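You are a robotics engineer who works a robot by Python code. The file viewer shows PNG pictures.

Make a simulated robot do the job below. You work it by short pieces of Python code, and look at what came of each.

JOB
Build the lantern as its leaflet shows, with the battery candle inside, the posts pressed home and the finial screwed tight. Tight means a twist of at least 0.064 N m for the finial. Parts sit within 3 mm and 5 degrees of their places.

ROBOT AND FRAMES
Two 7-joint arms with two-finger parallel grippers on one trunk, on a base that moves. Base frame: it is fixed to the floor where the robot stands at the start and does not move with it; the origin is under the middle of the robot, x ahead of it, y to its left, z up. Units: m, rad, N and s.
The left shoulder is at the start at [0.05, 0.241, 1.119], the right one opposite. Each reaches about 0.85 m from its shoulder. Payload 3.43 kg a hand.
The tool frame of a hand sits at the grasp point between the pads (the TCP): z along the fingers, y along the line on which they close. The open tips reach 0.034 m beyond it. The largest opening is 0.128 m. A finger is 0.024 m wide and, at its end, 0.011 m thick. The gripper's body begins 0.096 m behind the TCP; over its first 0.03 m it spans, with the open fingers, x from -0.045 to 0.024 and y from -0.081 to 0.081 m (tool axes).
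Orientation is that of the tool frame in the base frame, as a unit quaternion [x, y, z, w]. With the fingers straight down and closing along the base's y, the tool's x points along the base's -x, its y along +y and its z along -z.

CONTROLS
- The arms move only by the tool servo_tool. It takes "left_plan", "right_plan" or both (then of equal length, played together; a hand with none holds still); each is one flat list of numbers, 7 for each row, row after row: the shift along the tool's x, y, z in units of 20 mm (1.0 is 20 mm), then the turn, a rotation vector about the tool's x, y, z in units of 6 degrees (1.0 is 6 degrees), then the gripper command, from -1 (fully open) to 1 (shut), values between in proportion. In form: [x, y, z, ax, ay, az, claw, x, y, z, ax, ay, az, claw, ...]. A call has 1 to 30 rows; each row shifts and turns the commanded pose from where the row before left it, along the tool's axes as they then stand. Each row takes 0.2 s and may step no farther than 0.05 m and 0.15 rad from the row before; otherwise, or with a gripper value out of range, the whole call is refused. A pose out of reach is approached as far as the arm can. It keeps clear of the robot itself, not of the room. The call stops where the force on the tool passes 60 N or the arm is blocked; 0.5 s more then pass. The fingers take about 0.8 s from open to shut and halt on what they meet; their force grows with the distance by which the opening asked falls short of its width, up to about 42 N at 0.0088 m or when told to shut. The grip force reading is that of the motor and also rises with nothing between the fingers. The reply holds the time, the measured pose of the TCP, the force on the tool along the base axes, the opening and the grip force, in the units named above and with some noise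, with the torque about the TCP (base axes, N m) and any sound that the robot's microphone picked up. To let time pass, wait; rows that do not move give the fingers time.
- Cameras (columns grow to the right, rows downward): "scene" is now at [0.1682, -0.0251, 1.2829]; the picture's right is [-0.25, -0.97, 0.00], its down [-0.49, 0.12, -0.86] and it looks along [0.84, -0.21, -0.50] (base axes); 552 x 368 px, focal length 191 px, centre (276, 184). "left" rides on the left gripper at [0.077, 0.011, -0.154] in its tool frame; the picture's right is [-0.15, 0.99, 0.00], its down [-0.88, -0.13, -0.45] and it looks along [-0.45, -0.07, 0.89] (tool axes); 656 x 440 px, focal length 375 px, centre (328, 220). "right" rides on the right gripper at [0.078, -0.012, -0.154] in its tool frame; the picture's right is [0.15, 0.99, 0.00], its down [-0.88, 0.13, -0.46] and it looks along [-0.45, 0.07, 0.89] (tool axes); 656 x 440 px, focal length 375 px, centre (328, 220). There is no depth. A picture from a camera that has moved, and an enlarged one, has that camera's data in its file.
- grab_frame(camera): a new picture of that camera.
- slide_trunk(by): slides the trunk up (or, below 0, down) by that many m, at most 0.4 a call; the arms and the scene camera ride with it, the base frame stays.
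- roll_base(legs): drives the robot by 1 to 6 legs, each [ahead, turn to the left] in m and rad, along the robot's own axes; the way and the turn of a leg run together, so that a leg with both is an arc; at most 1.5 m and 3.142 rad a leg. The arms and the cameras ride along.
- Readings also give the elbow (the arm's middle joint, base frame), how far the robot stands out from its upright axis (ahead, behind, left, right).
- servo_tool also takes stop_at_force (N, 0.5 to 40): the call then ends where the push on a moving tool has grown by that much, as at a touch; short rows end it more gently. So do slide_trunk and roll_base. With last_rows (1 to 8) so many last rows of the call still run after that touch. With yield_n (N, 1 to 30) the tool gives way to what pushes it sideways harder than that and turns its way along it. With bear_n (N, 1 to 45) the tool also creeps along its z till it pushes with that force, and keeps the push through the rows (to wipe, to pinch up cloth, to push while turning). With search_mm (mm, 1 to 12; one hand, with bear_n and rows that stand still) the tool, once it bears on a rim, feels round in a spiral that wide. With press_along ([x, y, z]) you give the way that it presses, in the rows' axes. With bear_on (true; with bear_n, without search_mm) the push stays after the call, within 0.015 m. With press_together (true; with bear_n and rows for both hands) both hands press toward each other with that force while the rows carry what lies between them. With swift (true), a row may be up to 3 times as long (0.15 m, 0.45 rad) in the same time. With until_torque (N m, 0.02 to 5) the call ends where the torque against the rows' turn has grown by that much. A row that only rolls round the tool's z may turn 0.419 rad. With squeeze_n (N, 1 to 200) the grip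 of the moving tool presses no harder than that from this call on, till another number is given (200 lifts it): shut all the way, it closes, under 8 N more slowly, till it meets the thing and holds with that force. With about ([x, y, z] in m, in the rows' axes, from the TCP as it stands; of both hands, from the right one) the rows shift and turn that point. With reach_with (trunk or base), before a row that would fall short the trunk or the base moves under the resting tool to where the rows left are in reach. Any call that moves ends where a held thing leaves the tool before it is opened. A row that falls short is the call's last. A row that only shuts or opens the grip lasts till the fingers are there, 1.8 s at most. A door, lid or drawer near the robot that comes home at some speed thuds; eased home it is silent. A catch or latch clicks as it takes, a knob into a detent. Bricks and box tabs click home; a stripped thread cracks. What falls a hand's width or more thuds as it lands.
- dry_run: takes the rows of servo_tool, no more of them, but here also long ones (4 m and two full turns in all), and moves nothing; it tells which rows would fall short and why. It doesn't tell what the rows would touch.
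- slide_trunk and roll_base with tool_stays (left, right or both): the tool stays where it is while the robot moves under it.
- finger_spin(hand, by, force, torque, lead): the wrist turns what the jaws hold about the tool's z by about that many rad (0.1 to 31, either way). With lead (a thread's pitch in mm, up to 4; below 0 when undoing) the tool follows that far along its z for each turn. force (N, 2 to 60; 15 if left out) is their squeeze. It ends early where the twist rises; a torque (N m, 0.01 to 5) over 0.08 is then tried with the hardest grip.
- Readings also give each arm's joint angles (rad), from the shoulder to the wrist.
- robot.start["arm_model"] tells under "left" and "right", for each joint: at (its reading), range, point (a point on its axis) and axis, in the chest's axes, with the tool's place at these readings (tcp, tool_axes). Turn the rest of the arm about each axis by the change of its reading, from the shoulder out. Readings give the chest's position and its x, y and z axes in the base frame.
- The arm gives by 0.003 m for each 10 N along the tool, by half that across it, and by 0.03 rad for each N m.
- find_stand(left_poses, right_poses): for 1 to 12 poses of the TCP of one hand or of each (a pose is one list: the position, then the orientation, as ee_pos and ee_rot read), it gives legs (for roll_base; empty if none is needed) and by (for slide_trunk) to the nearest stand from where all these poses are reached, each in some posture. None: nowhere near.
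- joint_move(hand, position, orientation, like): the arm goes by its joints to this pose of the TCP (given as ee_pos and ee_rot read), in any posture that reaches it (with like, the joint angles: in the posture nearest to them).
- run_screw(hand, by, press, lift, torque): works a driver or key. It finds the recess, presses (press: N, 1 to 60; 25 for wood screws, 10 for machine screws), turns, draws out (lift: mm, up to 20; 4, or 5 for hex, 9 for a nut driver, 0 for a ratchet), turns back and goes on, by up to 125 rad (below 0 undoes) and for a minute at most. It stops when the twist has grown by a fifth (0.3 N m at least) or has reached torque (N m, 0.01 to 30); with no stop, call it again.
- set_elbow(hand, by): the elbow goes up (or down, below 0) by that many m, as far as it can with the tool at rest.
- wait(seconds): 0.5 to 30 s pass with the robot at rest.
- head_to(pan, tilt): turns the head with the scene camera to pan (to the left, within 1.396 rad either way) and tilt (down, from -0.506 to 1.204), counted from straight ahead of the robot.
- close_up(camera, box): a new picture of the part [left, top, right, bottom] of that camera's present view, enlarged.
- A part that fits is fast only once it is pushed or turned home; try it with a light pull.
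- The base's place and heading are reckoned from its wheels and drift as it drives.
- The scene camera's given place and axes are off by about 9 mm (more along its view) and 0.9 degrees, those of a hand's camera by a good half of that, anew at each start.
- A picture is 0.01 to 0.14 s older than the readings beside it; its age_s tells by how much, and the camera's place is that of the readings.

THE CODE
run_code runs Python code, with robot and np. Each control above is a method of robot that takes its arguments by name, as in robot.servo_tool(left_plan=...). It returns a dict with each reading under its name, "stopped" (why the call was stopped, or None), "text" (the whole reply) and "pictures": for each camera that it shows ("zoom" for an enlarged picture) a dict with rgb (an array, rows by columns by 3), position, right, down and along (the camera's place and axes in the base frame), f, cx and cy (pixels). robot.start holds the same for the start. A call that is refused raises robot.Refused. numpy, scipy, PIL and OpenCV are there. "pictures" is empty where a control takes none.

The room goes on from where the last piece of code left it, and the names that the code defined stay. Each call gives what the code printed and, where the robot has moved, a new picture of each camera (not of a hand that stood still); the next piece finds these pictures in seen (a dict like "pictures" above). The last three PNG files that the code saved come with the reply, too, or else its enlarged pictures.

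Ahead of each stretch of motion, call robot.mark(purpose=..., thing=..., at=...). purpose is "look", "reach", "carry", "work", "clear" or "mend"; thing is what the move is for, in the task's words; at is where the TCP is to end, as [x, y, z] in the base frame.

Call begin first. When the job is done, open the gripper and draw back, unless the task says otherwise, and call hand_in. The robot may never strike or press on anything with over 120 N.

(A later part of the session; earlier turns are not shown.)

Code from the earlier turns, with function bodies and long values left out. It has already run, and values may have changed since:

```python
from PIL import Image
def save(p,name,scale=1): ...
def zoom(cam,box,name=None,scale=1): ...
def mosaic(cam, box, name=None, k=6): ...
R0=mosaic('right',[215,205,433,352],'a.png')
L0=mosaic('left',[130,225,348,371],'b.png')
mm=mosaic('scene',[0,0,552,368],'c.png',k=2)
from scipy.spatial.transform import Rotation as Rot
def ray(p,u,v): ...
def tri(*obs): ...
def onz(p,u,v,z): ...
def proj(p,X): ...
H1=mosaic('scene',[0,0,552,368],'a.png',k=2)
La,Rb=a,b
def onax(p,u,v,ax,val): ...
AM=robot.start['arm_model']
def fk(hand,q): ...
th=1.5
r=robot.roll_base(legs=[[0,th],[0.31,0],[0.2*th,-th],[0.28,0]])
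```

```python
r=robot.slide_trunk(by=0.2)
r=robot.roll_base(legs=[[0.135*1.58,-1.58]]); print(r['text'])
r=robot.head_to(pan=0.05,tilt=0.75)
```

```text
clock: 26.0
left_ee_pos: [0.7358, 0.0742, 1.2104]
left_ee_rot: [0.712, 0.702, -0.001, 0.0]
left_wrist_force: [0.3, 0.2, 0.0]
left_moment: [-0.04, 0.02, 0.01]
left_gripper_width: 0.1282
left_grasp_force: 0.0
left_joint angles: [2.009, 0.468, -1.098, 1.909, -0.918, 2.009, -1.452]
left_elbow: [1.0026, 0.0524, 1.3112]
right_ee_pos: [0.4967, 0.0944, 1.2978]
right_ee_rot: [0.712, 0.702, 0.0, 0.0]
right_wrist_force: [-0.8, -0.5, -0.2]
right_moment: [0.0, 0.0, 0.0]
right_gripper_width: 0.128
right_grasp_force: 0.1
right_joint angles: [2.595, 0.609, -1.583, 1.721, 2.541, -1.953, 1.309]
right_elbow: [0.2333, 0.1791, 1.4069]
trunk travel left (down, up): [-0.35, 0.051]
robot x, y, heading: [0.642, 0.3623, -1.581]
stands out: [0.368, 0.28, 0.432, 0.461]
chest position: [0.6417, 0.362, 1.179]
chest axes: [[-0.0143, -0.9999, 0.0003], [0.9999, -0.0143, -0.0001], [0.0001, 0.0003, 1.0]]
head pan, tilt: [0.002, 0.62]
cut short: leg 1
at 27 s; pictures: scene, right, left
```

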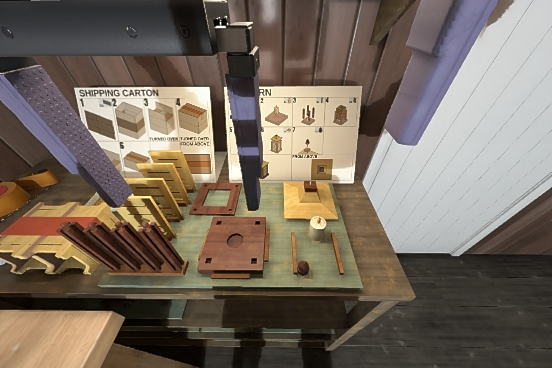

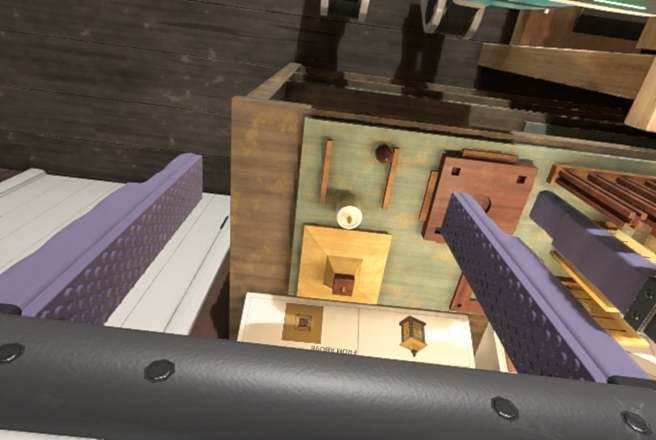

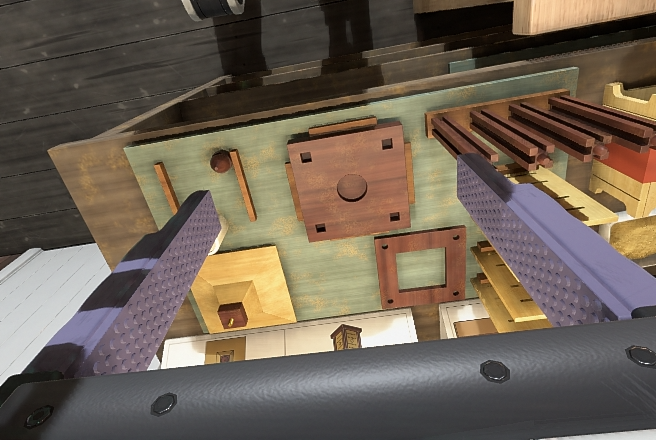

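```python
ST1=r
S1=mosaic('scene',[50,140,326,300],'a.png')
S1b=mosaic('scene',[200,80,384,300],'b.png')
L1=mosaic('left',[270,100,488,319],'c.png')
```

```text
at 27 s; pictures: a.png, b.png, c.png
```

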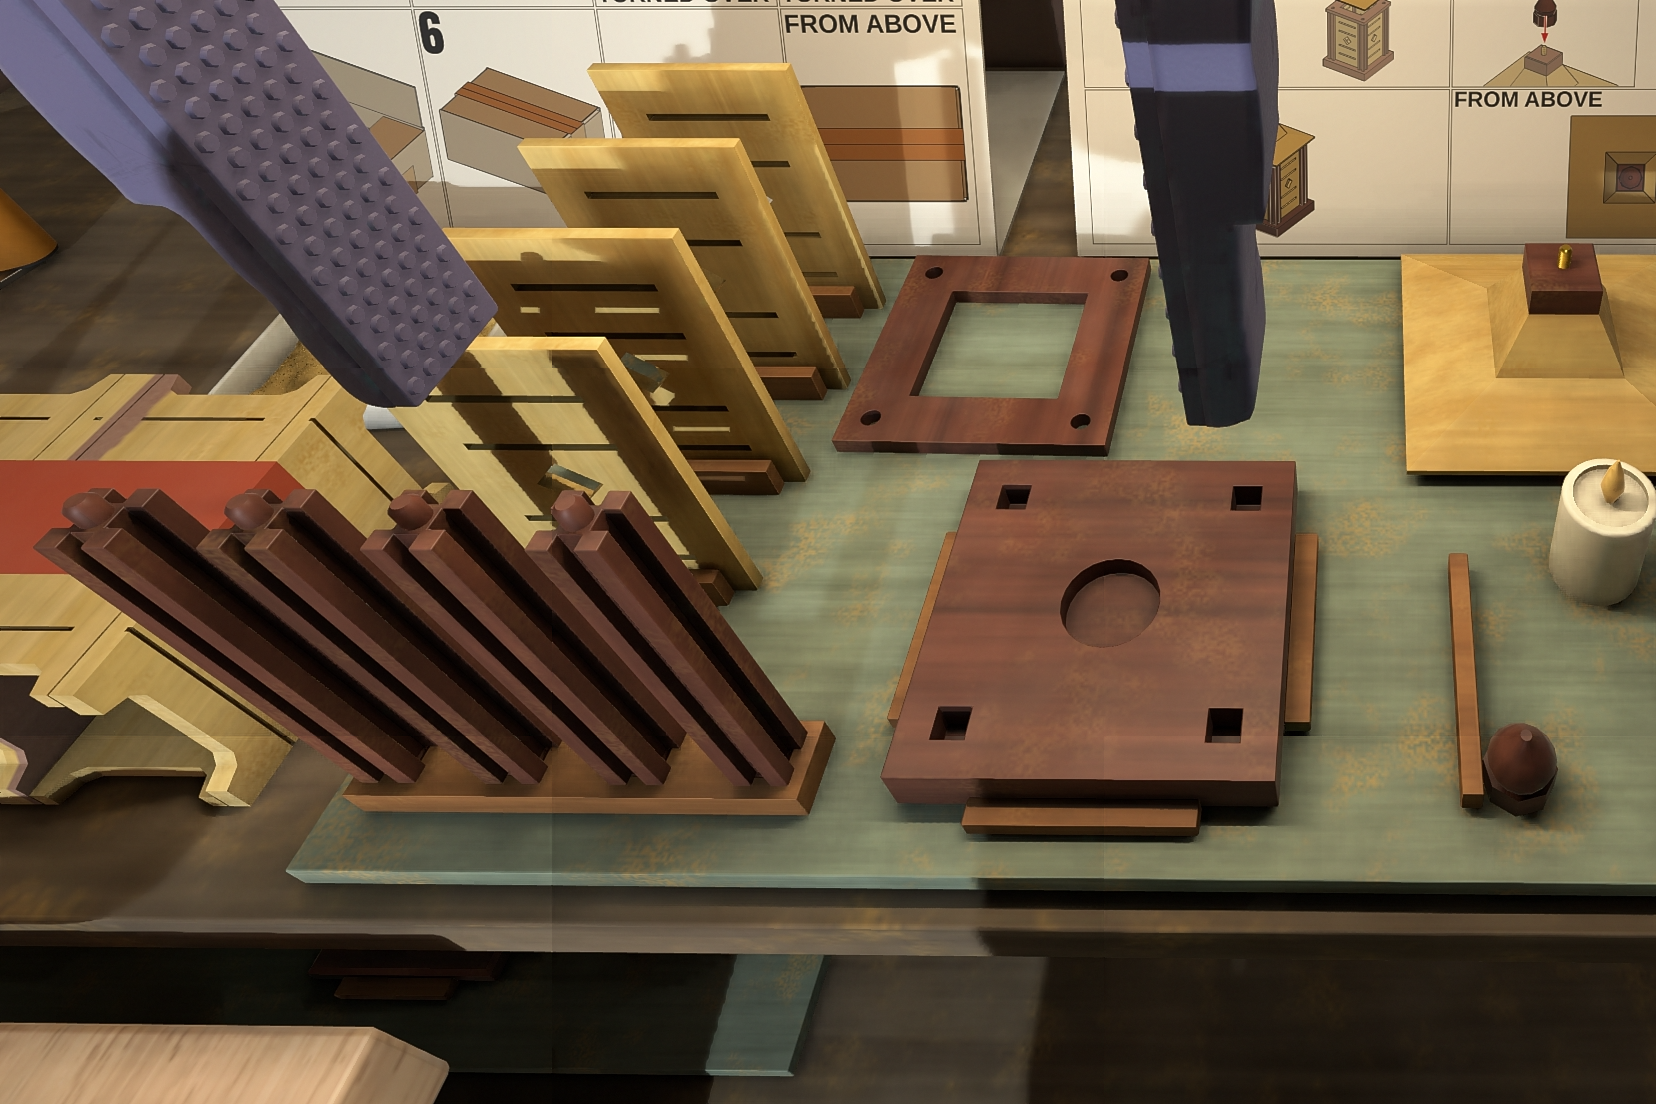

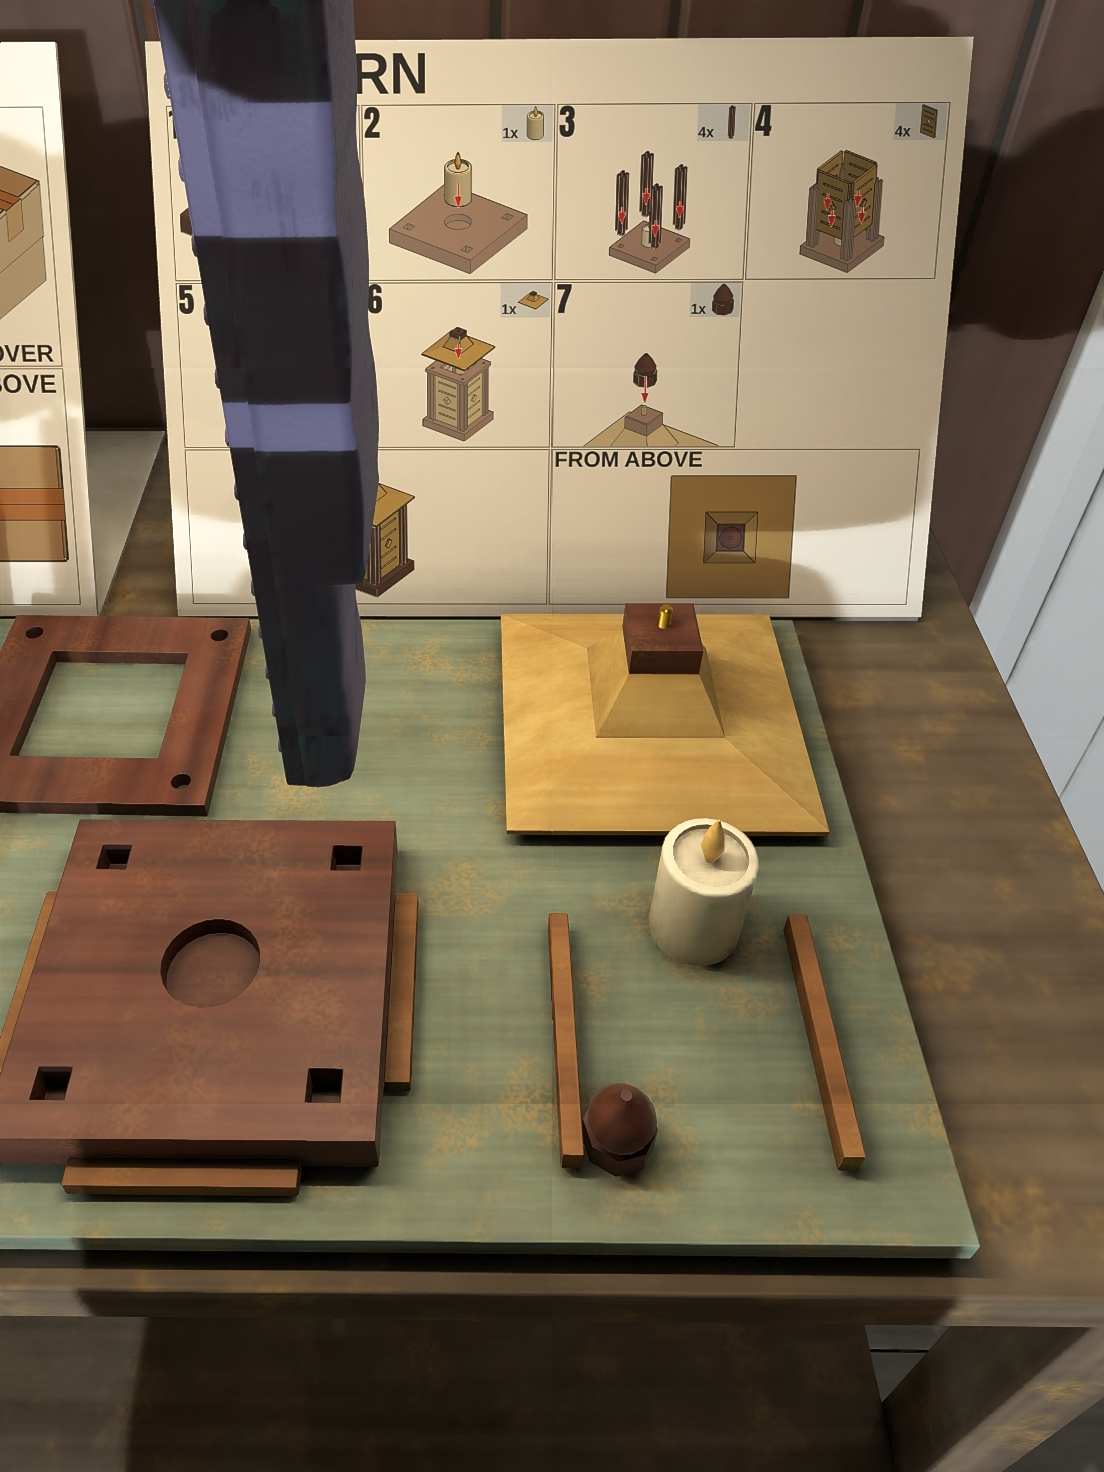

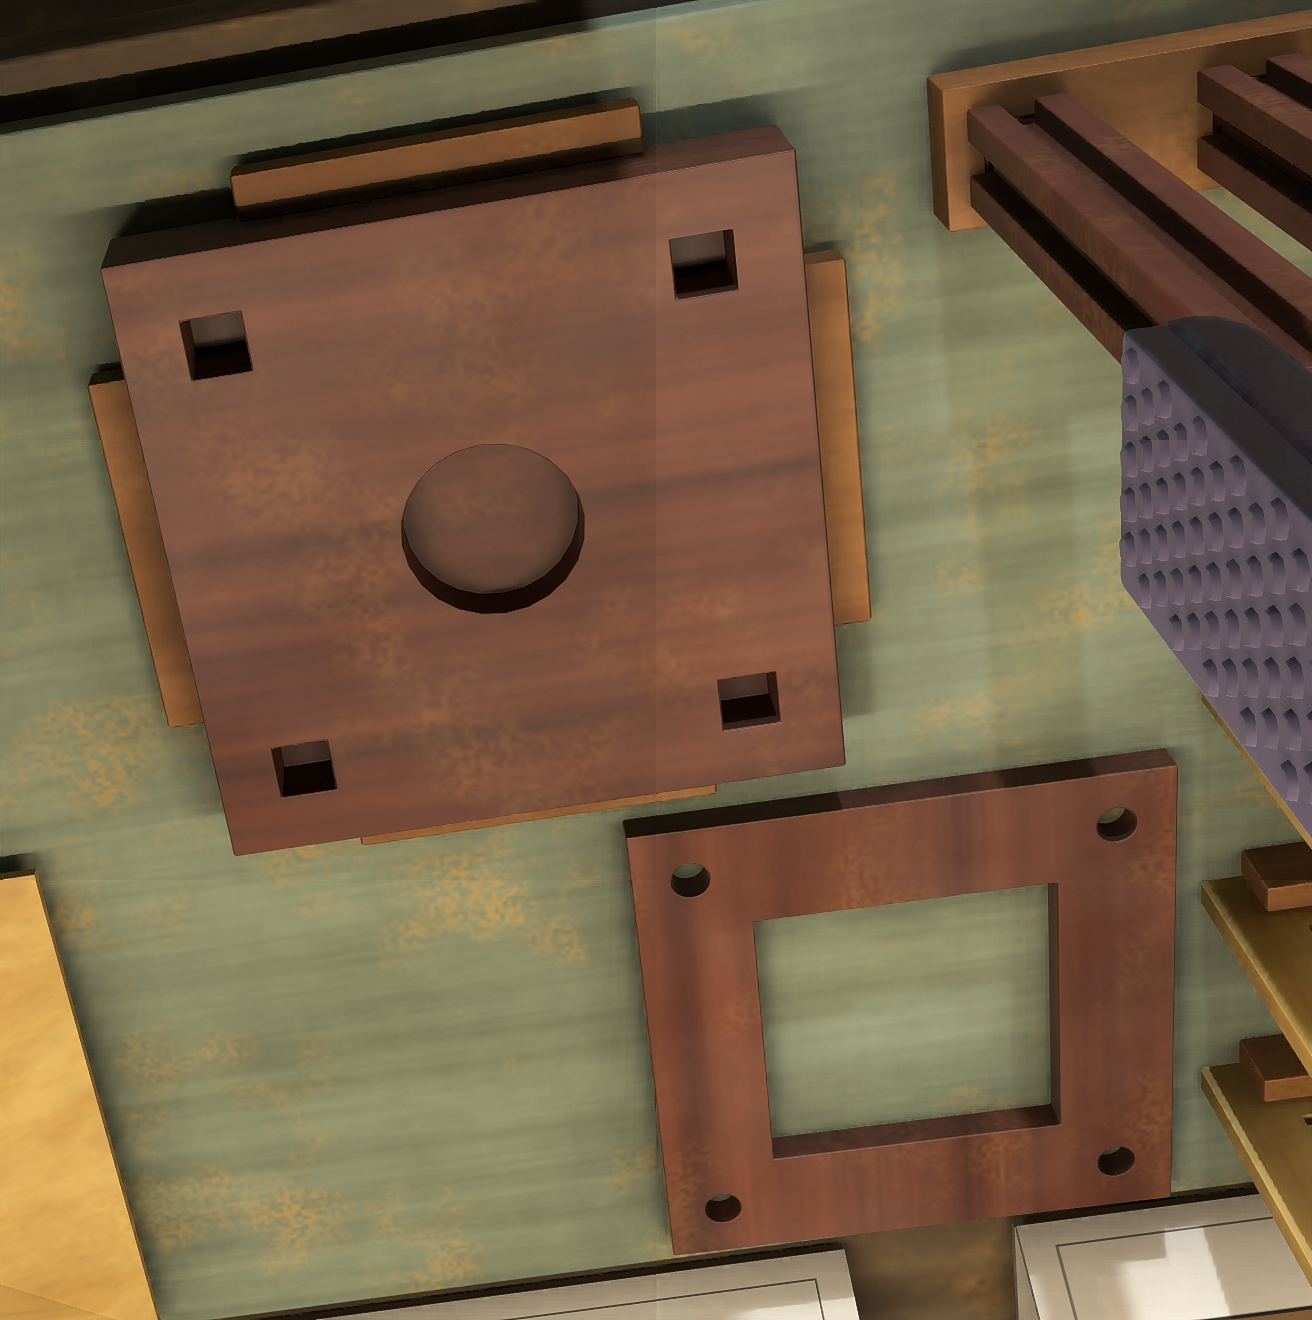

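```python
L1b=mosaic('left',[420,75,638,221],'a.png')
R1=mosaic('right',[285,125,503,344],'b.png')
R1b=mosaic('right',[437,140,655,359],'c.png')
```

```text
at 27 s; pictures: a.png, b.png, c.png
```

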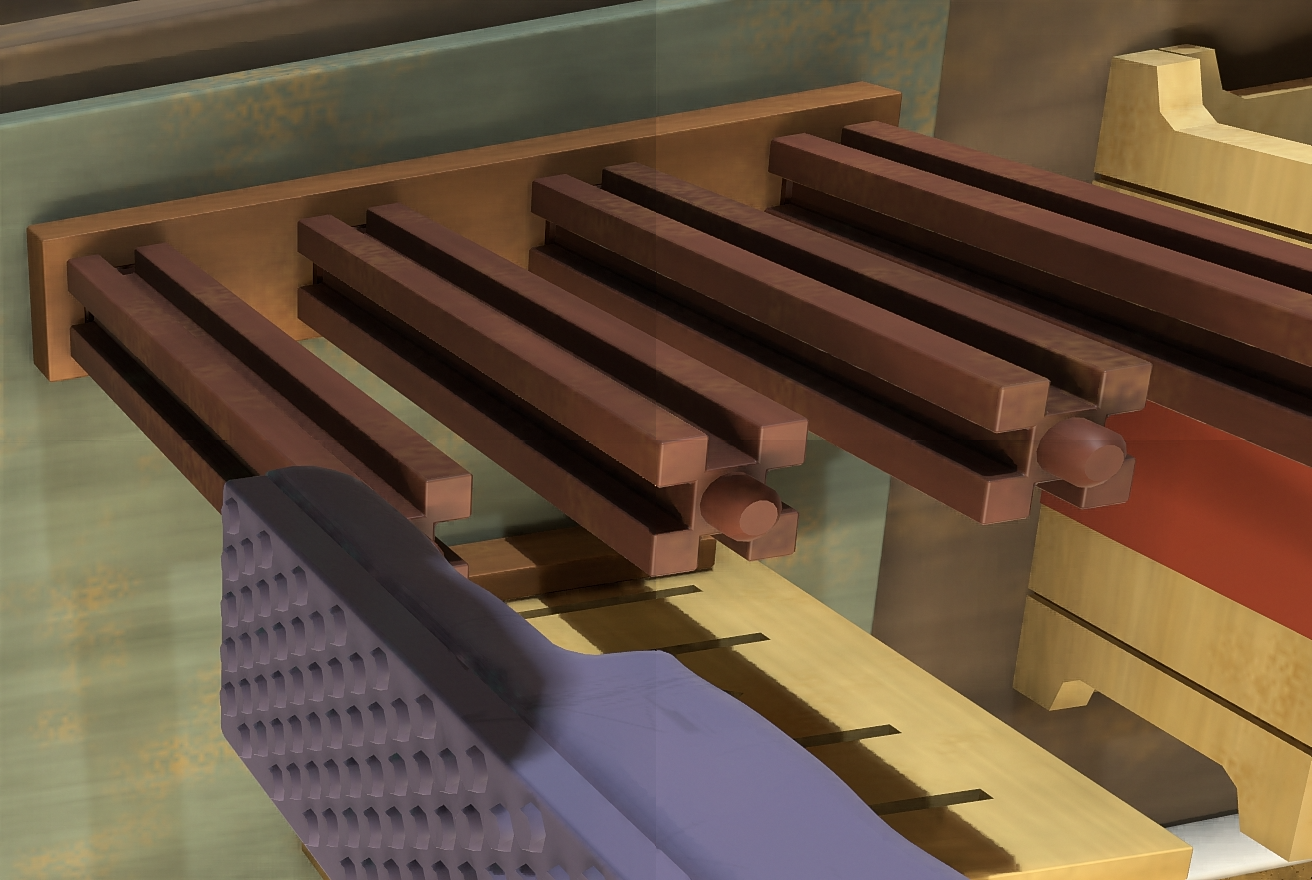

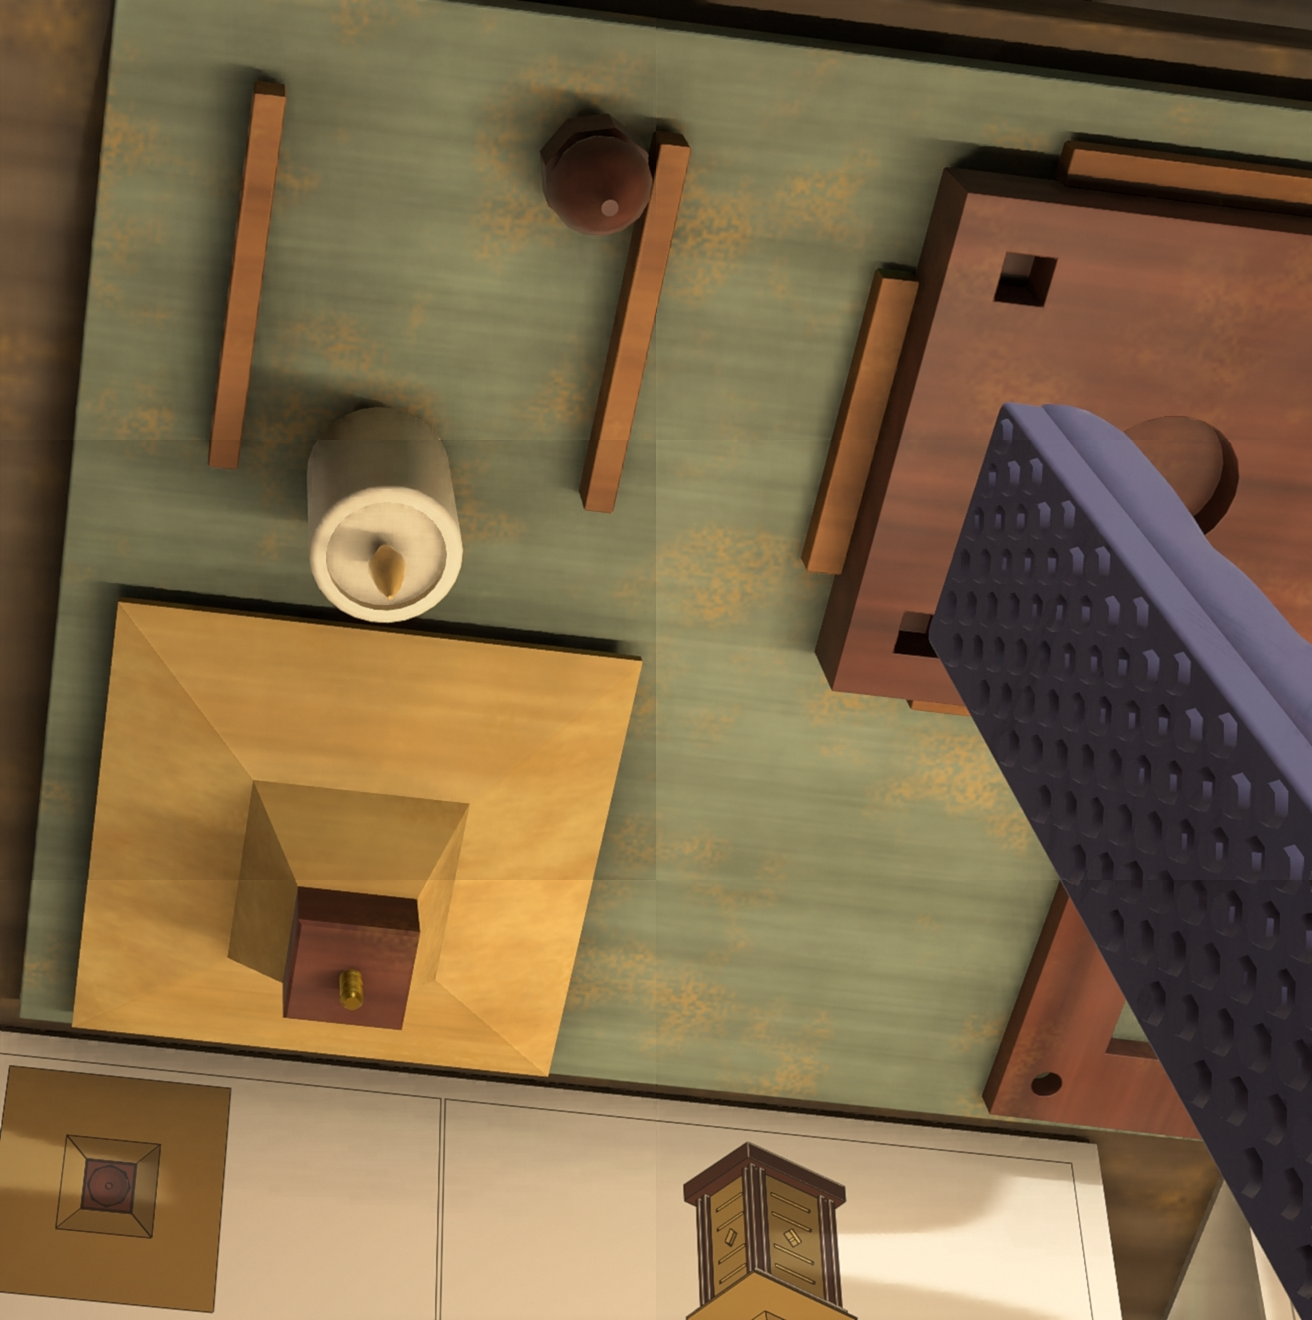

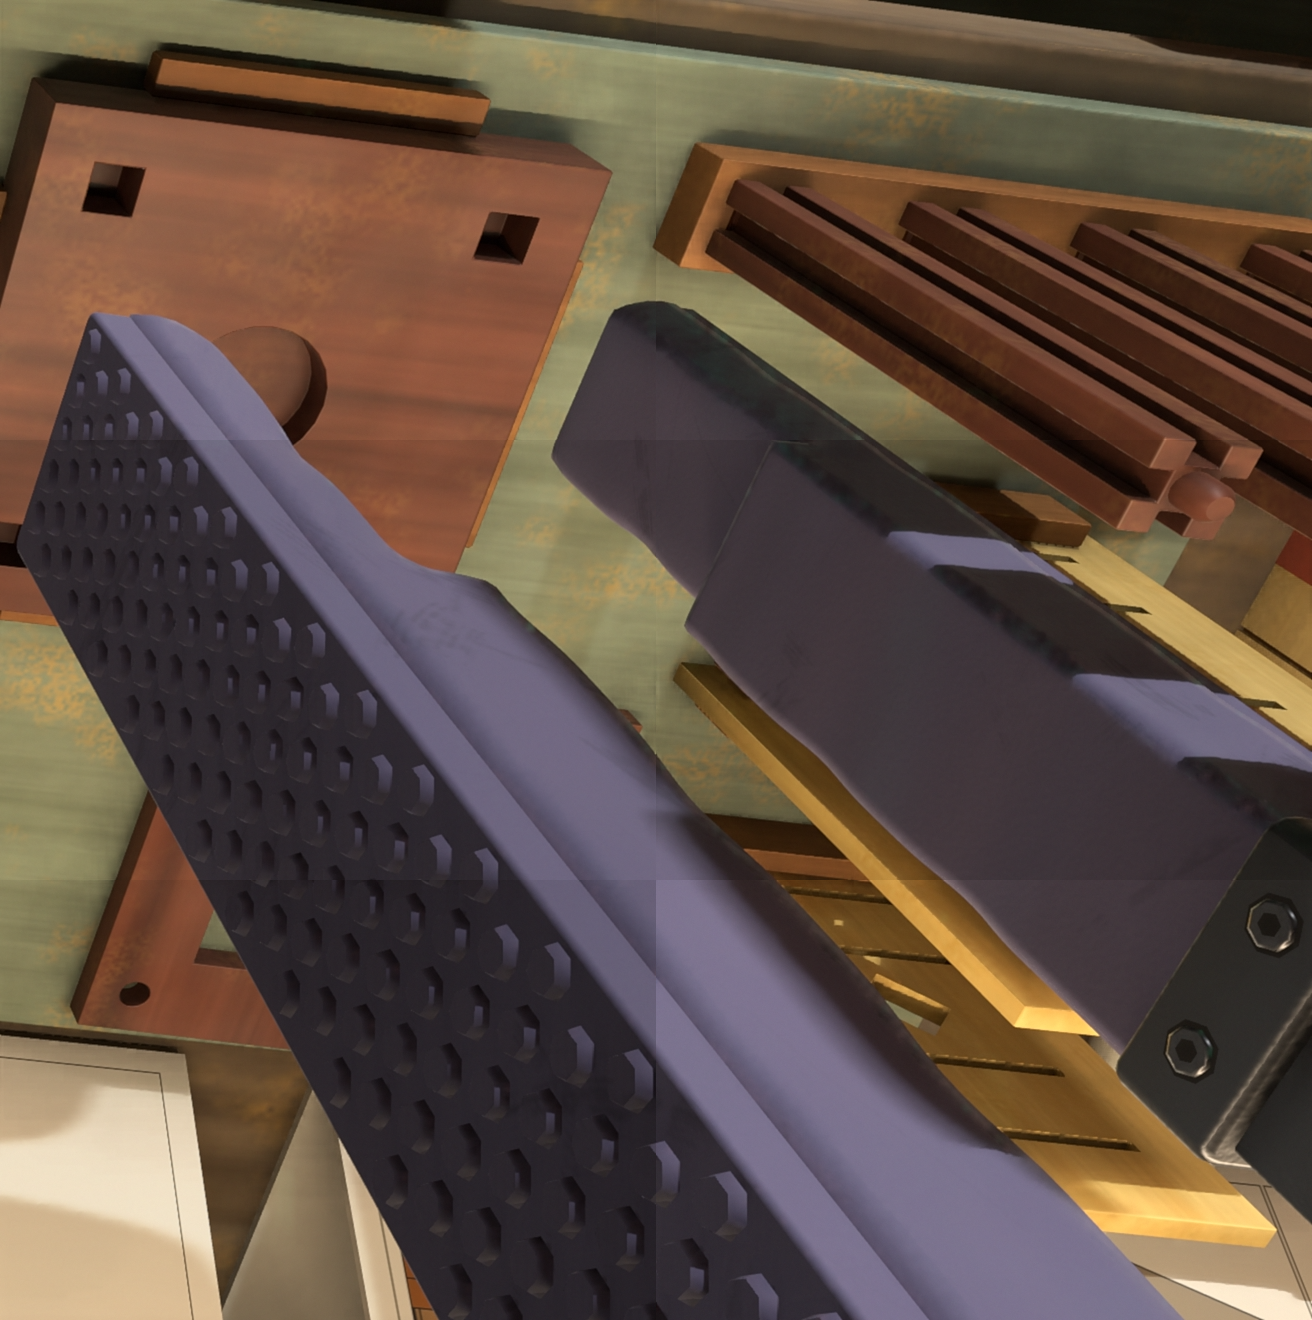

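```python
from scipy.optimize import least_squares
from PIL import ImageDraw
import cv2
def tag(p,cam,st):
    p['cam']=cam
    if cam!='scene':
        p['tp']=np.array(st[cam+'_ee_pos']); p['tR']=Rot.from_quat(st[cam+'_ee_rot']).as_matrix(); p['w']=st[cam+'_gripper_width']
    return p
for p,c in [(S1,'scene'),(S1b,'scene'),(L1,'left'),(L1b,'left'),(R1,'right'),(R1b,'right')]: tag(p,c,ST1)
def camR(p):
    M=np.stack([p['right'],p['down'],p['along']],1); U,_,Vt=np.linalg.svd(M); return U@Vt
for p in (L1,R1,tag(L0,'left',robot.start),tag(R0,'right',robot.start)):
    print(p['cam'],p['tR'].T@(p['position']-p['tp']),(p['tR'].T@camR(p)).T.ravel())
Lt1=tag(zoom('left',[150,175,259.33,248.33]),'left',ST1);Lt2=tag(zoom('left',[420,140,529.33,213.33]),'left',ST1)
Rt1=tag(zoom('right',[130,140,239.33,213.33]),'right',ST1);Rt2=tag(zoom('right',[400,175,509.33,248.33]),'right',ST1)
Image.fromarray(np.vstack([np.hstack([Lt1['rgb'],Lt2['rgb']]),np.hstack([Rt1['rgb'],Rt2['rgb']])])).save('a.png')
for i in range(4):
    z=zoom('left',[150,175,259.33,248.33]); print(z['position'],z['along'],z['right'])
```

```text
left [ 0.0773  0.0117 -0.1545] [-0.1468  0.9892 -0.0025 -0.8799 -0.1317 -0.4565 -0.4518 -0.0648  0.8897]
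right [ 0.0775 -0.0129 -0.154 ] [ 0.1474  0.9891  0.0008 -0.8809  0.1316 -0.4547 -0.4498  0.0663  0.8906]
left [ 0.0746  0.0105 -0.1542] [-0.1466  0.9892  0.0003 -0.881  -0.1305 -0.4547 -0.4498 -0.067   0.8906]
right [ 0.0778 -0.013  -0.1526] [ 0.1453  0.9894  0.0013 -0.8803  0.1299 -0.4563 -0.4516  0.0651  0.8898]
[0.7486 0.151  1.3648] [-0.0725 -0.4521 -0.889 ] [ 0.987  -0.1608  0.0013]
[0.7486 0.151  1.3648] [-0.0725 -0.4521 -0.889 ] [ 0.987  -0.1608  0.0013]
[0.7486 0.151  1.3648] [-0.0725 -0.4521 -0.889 ] [ 0.987  -0.1608  0.0013]
[0.7486 0.151  1.3648] [-0.0725 -0.4521 -0.889 ] [ 0.987  -0.1608  0.0013]
at 27 s; pictures: a.png
```

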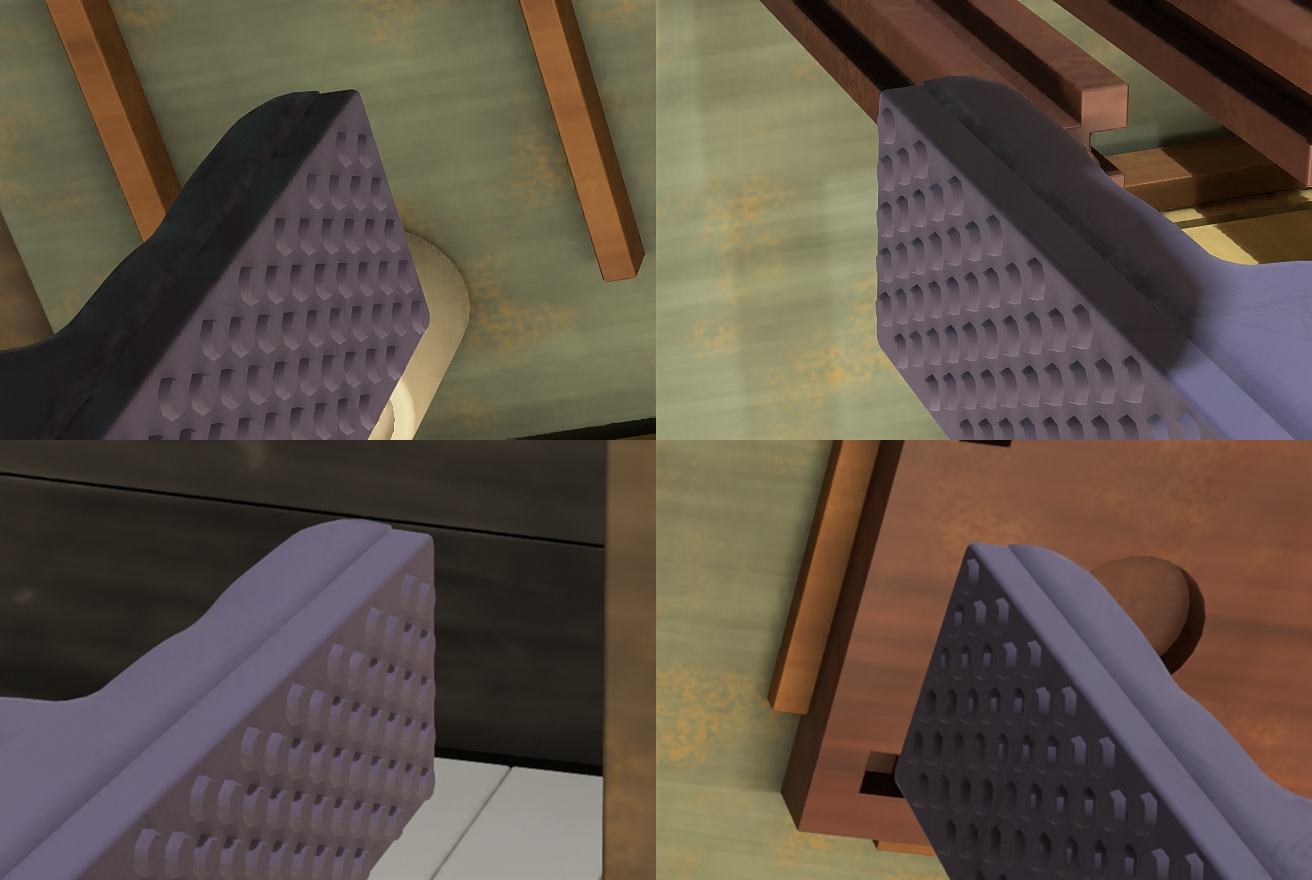

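```python
print(robot.grab_frame(camera='left').keys())
OBS=[] # (view, pic, name, u, v)
def add(view,p,**kw):
    p['view']=view
    for k,(u,v) in kw.items(): OBS.append((view,p,k,u,v))
add('L1',L1,b_mp=(102,268),b_pp=(795,150),b_pm=(845,763),b_mm=(235,855),
 smp_mp=(180,320),smp_pp=(242,310),smp_pm=(253,370),smp_mm=(192,380),spp_mp=(668,239),spp_pp=(733,229),spp_pm=(738,289),spp_mm=(675,300),
 spm_mp=(717,680),spm_pp=(776,671),spm_pm=(781,721),spm_mm=(722,730),smm_mp=(272,747),smm_pp=(328,740),smm_pm=(337,789),smm_mm=(281,797),
 f_mp=(627,838),f_pp=(1177,765),f_pm=(1170,1196),f_mm=(674,1254),h_mp=(690,880),h_pp=(1117,823),h_pm=(1116,1160),h_mm=(723,1207),
 i_mp=(753,921),i_pp=(1057,883),i_pm=(1060,1123),i_mm=(773,1159),r_pp=(36,875),b0_mp=(112,240),b0_pp=(777,125),f0_mp=(623,821),f0_pp=(1166,748),rack_mp=(941,89),rack_mm=(950,230))
add('S1',S1,b_mp=(1275,781),b_pp=(881,777),b_pm=(980,460),b_mm=(1296,461),
 smp_mm=(1243,708),smp_pm=(1209,708),smp_pp=(1205,742),smp_mp=(1241,742),spp_pm=(939,707),spp_mm=(972,707),spp_mp=(963,740),spp_pp=(929,740),
 spm_pm=(1003,486),spm_mm=(1032,486),spm_mp=(1026,510),spm_pp=(996,509),smm_pm=(1233,486),smm_mm=(1263,486),smm_mp=(1261,510),smm_pp=(1231,510),
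 f_mp=(1105,445),f_pp=(833,441),f_pm=(917,255),f_mm=(1150,259),h_mp=(1080,421),h_pp=(870,417),h_pm=(934,272),h_mm=(1119,275),
 i_mp=(1058,398),i_pp=(910,395),i_pm=(955,291),i_mm=(1087,293),p1_mp=(597,551),p1_pp=(526,550),p1_mm=(631,492),p2_mp=(430,550),p2_pp=(360,549),p2_mm=(474,491),p3_mp=(267,549),p3_pp=(197,548),p3_mm=(321,490),b0_mp=(1278,806),b0_pp=(898,802),f0_mp=(1108,456),f0_pp=(838,451),rack_mp=(797,798),rack_mm=(825,722))
add('S1',S1b,r_mp=(829,831),r_pp=(507,829),r_pm=(501,615),r_mm=(769,616),k_mp=(702,651),k_pp=(630,651),k_pm=(624,604),k_mm=(694,604),fin=(626,1096),flame=(718,821),stud=(666,609),cand=(709,857))
add('R1',R1,b_mp=(967,193),b_mm=(832,689),f_mm=(992,1113),h_mm=(1047,1084),r_mp=(118,602),r_pp=(641,660),r_pm=(548,1076),r_mm=(72,1026),k_mp=(299,921),k_pp=(419,932),k_pm=(402,1029),k_mm=(283,1017),fin=(610,208),flame=(390,596),stud=(352,1001),cand=(386,554),b0_mp=(945,169))
add('R1',R1b,b_pp=(612,172),smp_mp=(95,161),smp_pp=(146,167),smp_pm=(132,216),smp_mm=(82,211),spp_mp=(491,212),spp_pp=(540,218),spp_pm=(521,264),spp_mm=(473,259),p1_mp=(1164,437),p1_pp=(1262,447),p1_mm=(1117,528),rack_mp=(724,160),rack_mm=(680,265))
add('L1',L1b,p2_mp=(661,441),p2_pp=(806,420),p2_pm=(794,553),p2_mm=(651,577),p3_mp=(1003,386),p3_pp=(1151,363),p3_pm=(1128,502),p3_mm=(982,524),p1_pp=(471,474))
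TIPS={'left':[(Lt1,359,89,1,-1),(Lt1,430,322,-1,-1),(Lt2,880-656,90,1,1),(Lt2,877-656,342,-1,1)],
      'right':[(Rt1,434,534-440,1,-1),(Rt1,434,795-440,-1,-1),(Rt2,970-656,543-440,1,1),(Rt2,895-656,777-440,-1,1)]}
for h in TIPS:
    for p,u,v,sx,sy in TIPS[h]:
        print(h,proj(p,p['tp']+p['tR']@np.array([sx*.012,sy*.064,.034])),u,v)
VN={'L1':L1,'R1':R1,'S1':S1}
from collections import Counter
cnt=Counter(o[2] for o in OBS); names=[n for n in cnt if cnt[n]>1]
X0=np.array([tri(*[(o[1],o[3],o[4]) for o in OBS if o[2]==n])[0] for n in names])
def pj(p,R,t,X):
    c=(np.array(X)-t)@R
    return np.stack([p['cx']+p['f']*c[...,0]/c[...,2],p['cy']+p['f']*c[...,1]/c[...,2]],-1)
def unpack(x):
    P={}
    for i,v in enumerate(VN):
        d=x[6*i:6*i+6]; R=camR(VN[v]); P[v]=(R@Rot.from_rotvec(d[:3]).as_matrix(),VN[v]['position']+R@d[3:])
    return P,dict(zip(names,x[18:].reshape(-1,3)))
def res(x):
    P,X=unpack(x);r=[]
    for v,p,n,u,w in OBS:
        if n in X: r+=list(pj(p,*P[v],X[n])-(u,w))
    for i,v in enumerate(VN):
        s=1 if v=='S1' else .55
        r+=list(x[6*i:6*i+3]/(.01*s))+list(x[6*i+3:6*i+6]/(.006*s))
    for h,v in (('left','L1'),('right','R1')):
        for p,u,w,sx,sy in TIPS[h]:
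            r+=list((pj(p,*P[v],p['tp']+p['tR']@np.array([sx*.012,sy*.064,.034]))-(u,w))/15)
    for g in (['b_mp','b_pp','b_pm','b_mm'],['f_mp','f_pp','f_pm','f_mm'],['r_mp','r_pp','r_pm','r_mm']):
        z=np.array([X[n][2] for n in g]); r+=list((z-z.mean())/.0005)
    return np.array(r)
s=least_squares(res,np.r_[np.zeros(18),X0.ravel()],loss='soft_l1',x_scale=.001)
P1,X1=unpack(s.x); print(s.x[:18].reshape(3,6),np.sqrt(np.mean(s.fun**2)))
for n in names: print(n,X1[n])
```

```text
dict_keys(['stopped', 'text', 'taken', 'pictures'])
left [335.7352  62.1308] 359 89
left [410.293  296.0059] 430 322
left [154.8526  67.4457] 224 90
left [156.164  321.6553] 221 342
right [489.6383  78.8486] 434 94
right [487.5676 333.0514] 434 355
right [309.7331  73.3447] 314 103
right [234.6626 307.0354] 239 337
[[-0.0009 -0.0018 -0.0017 -0.0033 -0.0025  0.0049]
 [ 0.0138 -0.0028 -0.0039  0.0028 -0.0001  0.0073]
 [ 0.0002  0.0006  0.0152  0.0038  0.0011 -0.0044]] 0.46681768804701007
b_mp [0.676  0.0348 0.9179]
b_pp [0.8145 0.0365 0.9185]
b_pm [ 0.8159 -0.1013  0.9183]
b_mm [ 0.6774 -0.1031  0.9182]
smp_mp [0.6894 0.022  0.9183]
smp_pp [0.7022 0.0221 0.9182]
smp_pm [0.7022 0.0096 0.9188]
smp_mm [0.6896 0.0094 0.9191]
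spp_mp [0.7882 0.0234 0.9202]
spp_pp [0.8011 0.0231 0.9193]
spp_pm [0.8012 0.0108 0.9189]
spp_mm [0.7885 0.0108 0.9197]
spm_mp [ 0.7895 -0.0759  0.9186]
spm_pp [ 0.8023 -0.0757  0.919 ]
spm_pm [ 0.8027 -0.0887  0.9178]
spm_mm [ 0.7895 -0.0879  0.9195]
smm_mp [ 0.6906 -0.0773  0.9179]
smm_pp [ 0.7032 -0.0776  0.9177]
smm_pm [ 0.7033 -0.0895  0.9187]
smm_mm [ 0.6905 -0.0897  0.9184]
f_mp [ 0.7665 -0.1201  0.9061]
f_pp [ 0.8927 -0.1209  0.9061]
f_pm [ 0.8918 -0.2469  0.9062]
f_mm [ 0.7656 -0.2455  0.9062]
h_mp [ 0.7799 -0.1325  0.9082]
h_pp [ 0.8782 -0.1323  0.9092]
h_pm [ 0.8777 -0.2313  0.9083]
h_mm [ 0.7795 -0.233   0.9055]
i_mp [ 0.7936 -0.1471  0.9069]
i_pp [ 0.8649 -0.148   0.9067]
i_pm [ 0.8654 -0.2221  0.9027]
i_mm [ 0.7929 -0.2166  0.909 ]
r_pp [ 0.6284 -0.1081  0.9058]
b0_mp [0.6762 0.0349 0.8969]
b0_pp [0.8144 0.0367 0.8977]
f0_mp [ 0.7665 -0.1207  0.8971]
f0_pp [ 0.8928 -0.1209  0.8981]
rack_mp [0.8443 0.042  0.9125]
rack_mm [0.8451 0.0137 0.9115]
p1_mp [0.8499 0.0363 1.0592]
p1_pp [0.8685 0.037  1.0599]
p1_mm [0.8504 0.0169 1.0591]
p2_mp [0.8932 0.0381 1.0614]
p2_pp [0.9122 0.0381 1.0615]
p2_mm [0.8943 0.0177 1.0596]
p3_mp [0.9381 0.0383 1.0607]
p3_pp [0.9569 0.0385 1.0611]
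p3_mm [0.9403 0.0172 1.0575]
r_mp [ 0.4853 -0.1098  0.9059]
r_pm [ 0.6304 -0.2507  0.9058]
r_mm [ 0.487  -0.252   0.9058]
k_mp [ 0.5419 -0.1657  0.9632]
k_pp [ 0.5736 -0.1659  0.9618]
k_pm [ 0.574  -0.1961  0.9633]
k_mm [ 0.5419 -0.1954  0.9648]
fin [0.5889 0.0232 0.9313]
flame [ 0.5494 -0.0669  0.9684]
stud [ 0.5577 -0.1801  0.9751]
cand [ 0.5496 -0.0672  0.945 ]
at 27 s; pictures: none, as the robot has not moved
```

```python
robot.mark(purpose='look',thing='shelf and lamp over the lantern',at=[0.497,0.094,1.298])
r=robot.head_to(pan=0.1,tilt=0.3)
H3=mosaic('scene',[0,0,552,245],'a.png',k=3); print(H3['position'])
```

```text
[0.649  0.1868 1.366 ]
at 28 s; pictures: scene, a.png
```

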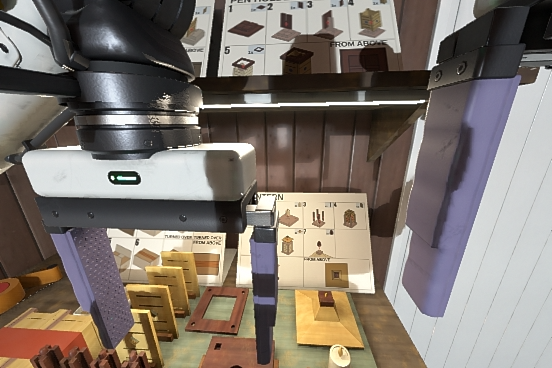

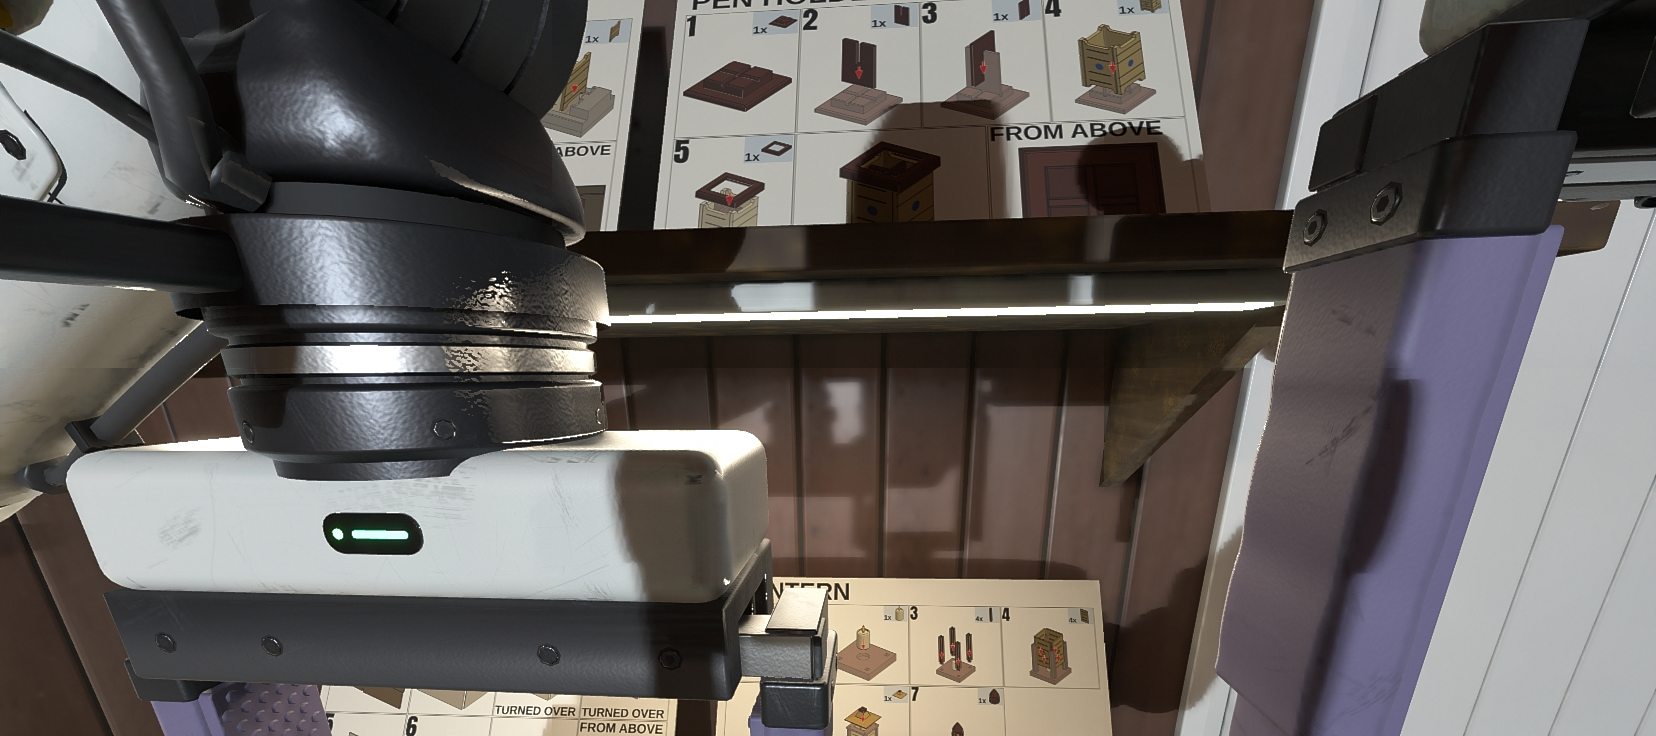

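```python
def corr(p,d):
    q=dict(p);R=camR(p);R2=R@Rot.from_rotvec(d[:3]).as_matrix();q['position']=p['position']+R@d[3:];q['right'],q['down'],q['along']=R2.T;return q
dS=s.x[12:18]
H3c,H1c,mmc=corr(H3,dS),corr(H1,dS),corr(mm,dS)
print(tri((H3c,1619,201),(H1c,543,257)),tri((H3c,1605,248),(H1c,541,289)))
for y in (-0.075,-0.085,-0.095): print(onax(H3c,828,224,1,y),onax(H3c,828,277,1,y))
for y in (-0.11,-0.12,-0.13): print('lamp',onax(H3c,828,310,1,y),onax(H1c,535,340,1,y),onax(H1c,466,385,1,y))
print(tri((H3c,1099,581),(mmc,893,305)))
# wrist sizes
for n,(u,v) in dict(ringR=(608,300),housR=(585,100),bodyR=(765,450),bodyL=(70,470)).items(): print(n,onax(H3c,u,v,1,0.074))
for n,(u,v) in dict(a=(640,100),b=(860,30),c=(1012,110),d=(1050,0),e=(770,90),f=(700,30)).items(): print(n,onax(H1c,u,v,0,0.27))
```

```text
(array([ 0.3538, -0.0883,  1.4272]), array([0.0009, 0.0009])) (array([ 0.3547, -0.087 ,  1.4099]), array([0.0004, 0.0004]))
[ 0.6649 -0.075   1.4252] [ 0.6651 -0.075   1.4052]
[ 0.6656 -0.085   1.4274] [ 0.6659 -0.085   1.4067]
[ 0.6664 -0.095   1.4296] [ 0.6667 -0.095   1.4082]
lamp [ 0.668  -0.11    1.3957] [ 0.4563 -0.11    1.4005] [ 1.143  -0.11    1.4036]
lamp [ 0.6688 -0.12    1.3967] [ 0.4943 -0.12    1.4074] [ 1.269  -0.12    1.4109]
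lamp [ 0.6696 -0.13    1.3977] [ 0.5323 -0.13    1.4143] [ 1.395  -0.13    1.4182]
(array([ 0.4026, -0.4096,  1.1515]), array([0.0028, 0.0028]))
ringR [0.6966 0.074  1.3804]
housR [0.6965 0.074  1.4131]
bodyR [0.6672 0.074  1.3514]
bodyL [0.8287 0.074  1.3476]
a [ 0.27   -0.1003  1.4543]
b [ 0.27   -0.2174  1.5174]
c [ 0.27   -0.3314  1.504 ]
d [ 0.27   -0.3898  1.5903]
e [ 0.27   -0.1606  1.4732]
f [ 0.27   -0.1279  1.4901]
at 28 s; pictures: none, as the robot has not moved
```

```python
import time
t=time.time(); z=zoom('left',[150,175,259.33,248.33]); print(time.time()-t)
from scipy.spatial.transform import Slerp
from scipy.interpolate import PchipInterpolator
ST=r
LOG=[]
def rdpose(st,h): return np.array(st[h+'_ee_pos']),Rot.from_quat(st[h+'_ee_rot']).as_matrix()
def fkpose(st,h):
    p,R,_=fk(h,st[h+'_joint angles']); C=np.array(st['chest axes']).T
    return C@p+np.array(st['chest position']),Rot.from_matrix(C@R).as_matrix()
def Rz(d): return Rot.from_euler('z',d,degrees=True).as_matrix()
def Ry(d): return Rot.from_euler('y',d,degrees=True).as_matrix()
def Rx(d): return Rot.from_euler('x',d,degrees=True).as_matrix()
def ori(camdir,tilt=0):
    # camdir: world heading (deg) of the tool's x; tilt>0 leans the wrist toward the camera's side
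    return Rz(camdir)@Ry(tilt)@np.diag([1.,-1,-1])
def rv(R): return np.degrees(Rot.from_matrix(R).as_rotvec())
for h in ('left','right'):
    a_,b_=rdpose(ST,h),fkpose(ST,h); print(h,a_[0],b_[0],rv(a_[1]@ori(90).T),rv(b_[1]@ori(90).T))
CMD={h:[*fkpose(ST,h),0.128] for h in ('left','right')}
def gcmd(w): return float(np.clip(1-2*w/0.128,-1,1))
def path(h,wps,n=None,v=0.03,wmax=0.11,start=None):
    p0,R0,w0=start or CMD[h]
    P=[np.array(p0)];Rs=[R0];W=[w0]
    for p,R,w in wps:
        P.append(P[-1] if p is None else np.array(p,float));Rs.append(Rs[-1] if R is None else R);W.append(W[-1] if w is None else w)
    d=[max(np.linalg.norm(P[i+1]-P[i])/v,Rot.from_matrix(Rs[i].T@Rs[i+1]).magnitude()/wmax,0.05) for i in range(len(wps))]
    s_=np.r_[0,np.cumsum(d)]
    if n is None: n=int(np.ceil(s_[-1]))+2
    k=np.arange(n)+.5; vel=np.minimum(1,np.minimum(k,n-k)/2.0); u=np.minimum(np.cumsum(vel)/vel.sum(),1)*s_[-1]
    Pi=PchipInterpolator(s_,np.array(P))(u); Ri=Slerp(s_,Rot.from_matrix(np.array(Rs)))(u).as_matrix(); Wi=np.interp(u,s_,W)
    return list(zip(Pi,Ri,Wi))
def rows(h,traj,start=None):
    p,R,_=start or CMD[h];out=[]
    for q,Q,w in traj:
        out+=list(R.T@(q-p)/0.02)+list(rv(R.T@Q)/6)+[gcmd(w)];p,R=q,Q
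    return [float(x) for x in out]
def brief(r,hs):
    for h in hs:
        p,R=fkpose(r,h)
        print(h,'cmd',CMD[h][0],'rd',r[h+'_ee_pos'],'fk',p,'drot',rv(R@CMD[h][1].T).round(2),'F',r[h+'_wrist_force'],'M',r[h+'_moment'],'w',r[h+'_gripper_width'],r[h+'_grasp_force'],'q',r[h+'_joint angles'],'elb',r[h+'_elbow'])
    known=('clock','left_','right_','trunk travel','robot x','stands out','chest','head pan')
    print('stopped',r['stopped'],'chest',r['chest position'],[l for l in r['text'].split('\n') if not l.startswith(known) or 'mean' in l])
def run(trajs,quiet=False,**kw):
    global ST
    n=len(next(iter(trajs.values())))
    for i in range(0,n,30):
        pl={h+'_plan':rows(h,t[i:i+30]) for h,t in trajs.items()}
        r=robot.servo_tool(**pl,**kw); ST=r
        for h,t in trajs.items():
            CMD[h]=list(t[i:i+30][-1])
            if r['stopped'] or 'bear_n' in kw or 'yield_n' in kw: CMD[h][:2]=fkpose(r,h)
        LOG.append(({h:list(CMD[h]) for h in CMD},{k:v for k,v in r.items() if k!='pictures'}))
        if r['stopped']: break
    if not quiet or r['stopped']: brief(r,trajs)
    return r
def go(h,wps,n=None,v=0.03,wmax=0.11,**kw): return run({h:path(h,wps,n,v,wmax)},**kw)
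def dry(h,wps):
    tr=[];p,R,w=CMD[h]
    for a_,b_,c_ in wps:
        p=p if a_ is None else np.array(a_,float);R=R if b_ is None else b_;w=w if c_ is None else c_;tr.append((p,R,w))
    return robot.dry_run(**{h+'_plan':rows(h,tr)})['text']
YAW=0.64
print(dry('left',[([0.86,0.027,1.125],ori(180+YAW),.05),([0.86,0.027,1.06],None,None),([0.697,0.027,1.09],None,None),([0.697,-0.083,1.09],None,None),([0.697,-0.083,1.06],None,None),([0.99,0.027,1.12],None,None),([0.99,0.027,1.06],None,None)]))
print(dry('right',[([0.53,0.02,1.12],None,None),([0.5496,-0.067,1.02],ori(90+YAW),.06),([0.5496,-0.067,.945],None,None),([0.746,-0.033,1.0],None,None)]))
```

```text
0.7866075038909912
left [0.7356 0.0738 1.2104] [0.7361 0.072  1.2108] [-0.081   0.081  -0.8104] [-0.1575 -0.008  -0.8188]
right [0.4966 0.094  1.2976] [0.4956 0.0942 1.2968] [ 0.      0.     -0.8104] [ 0.0863  0.028  -0.8184]
every row is in reach
every row is in reach
at 28 s; pictures: scene, 116_zoom.png
```

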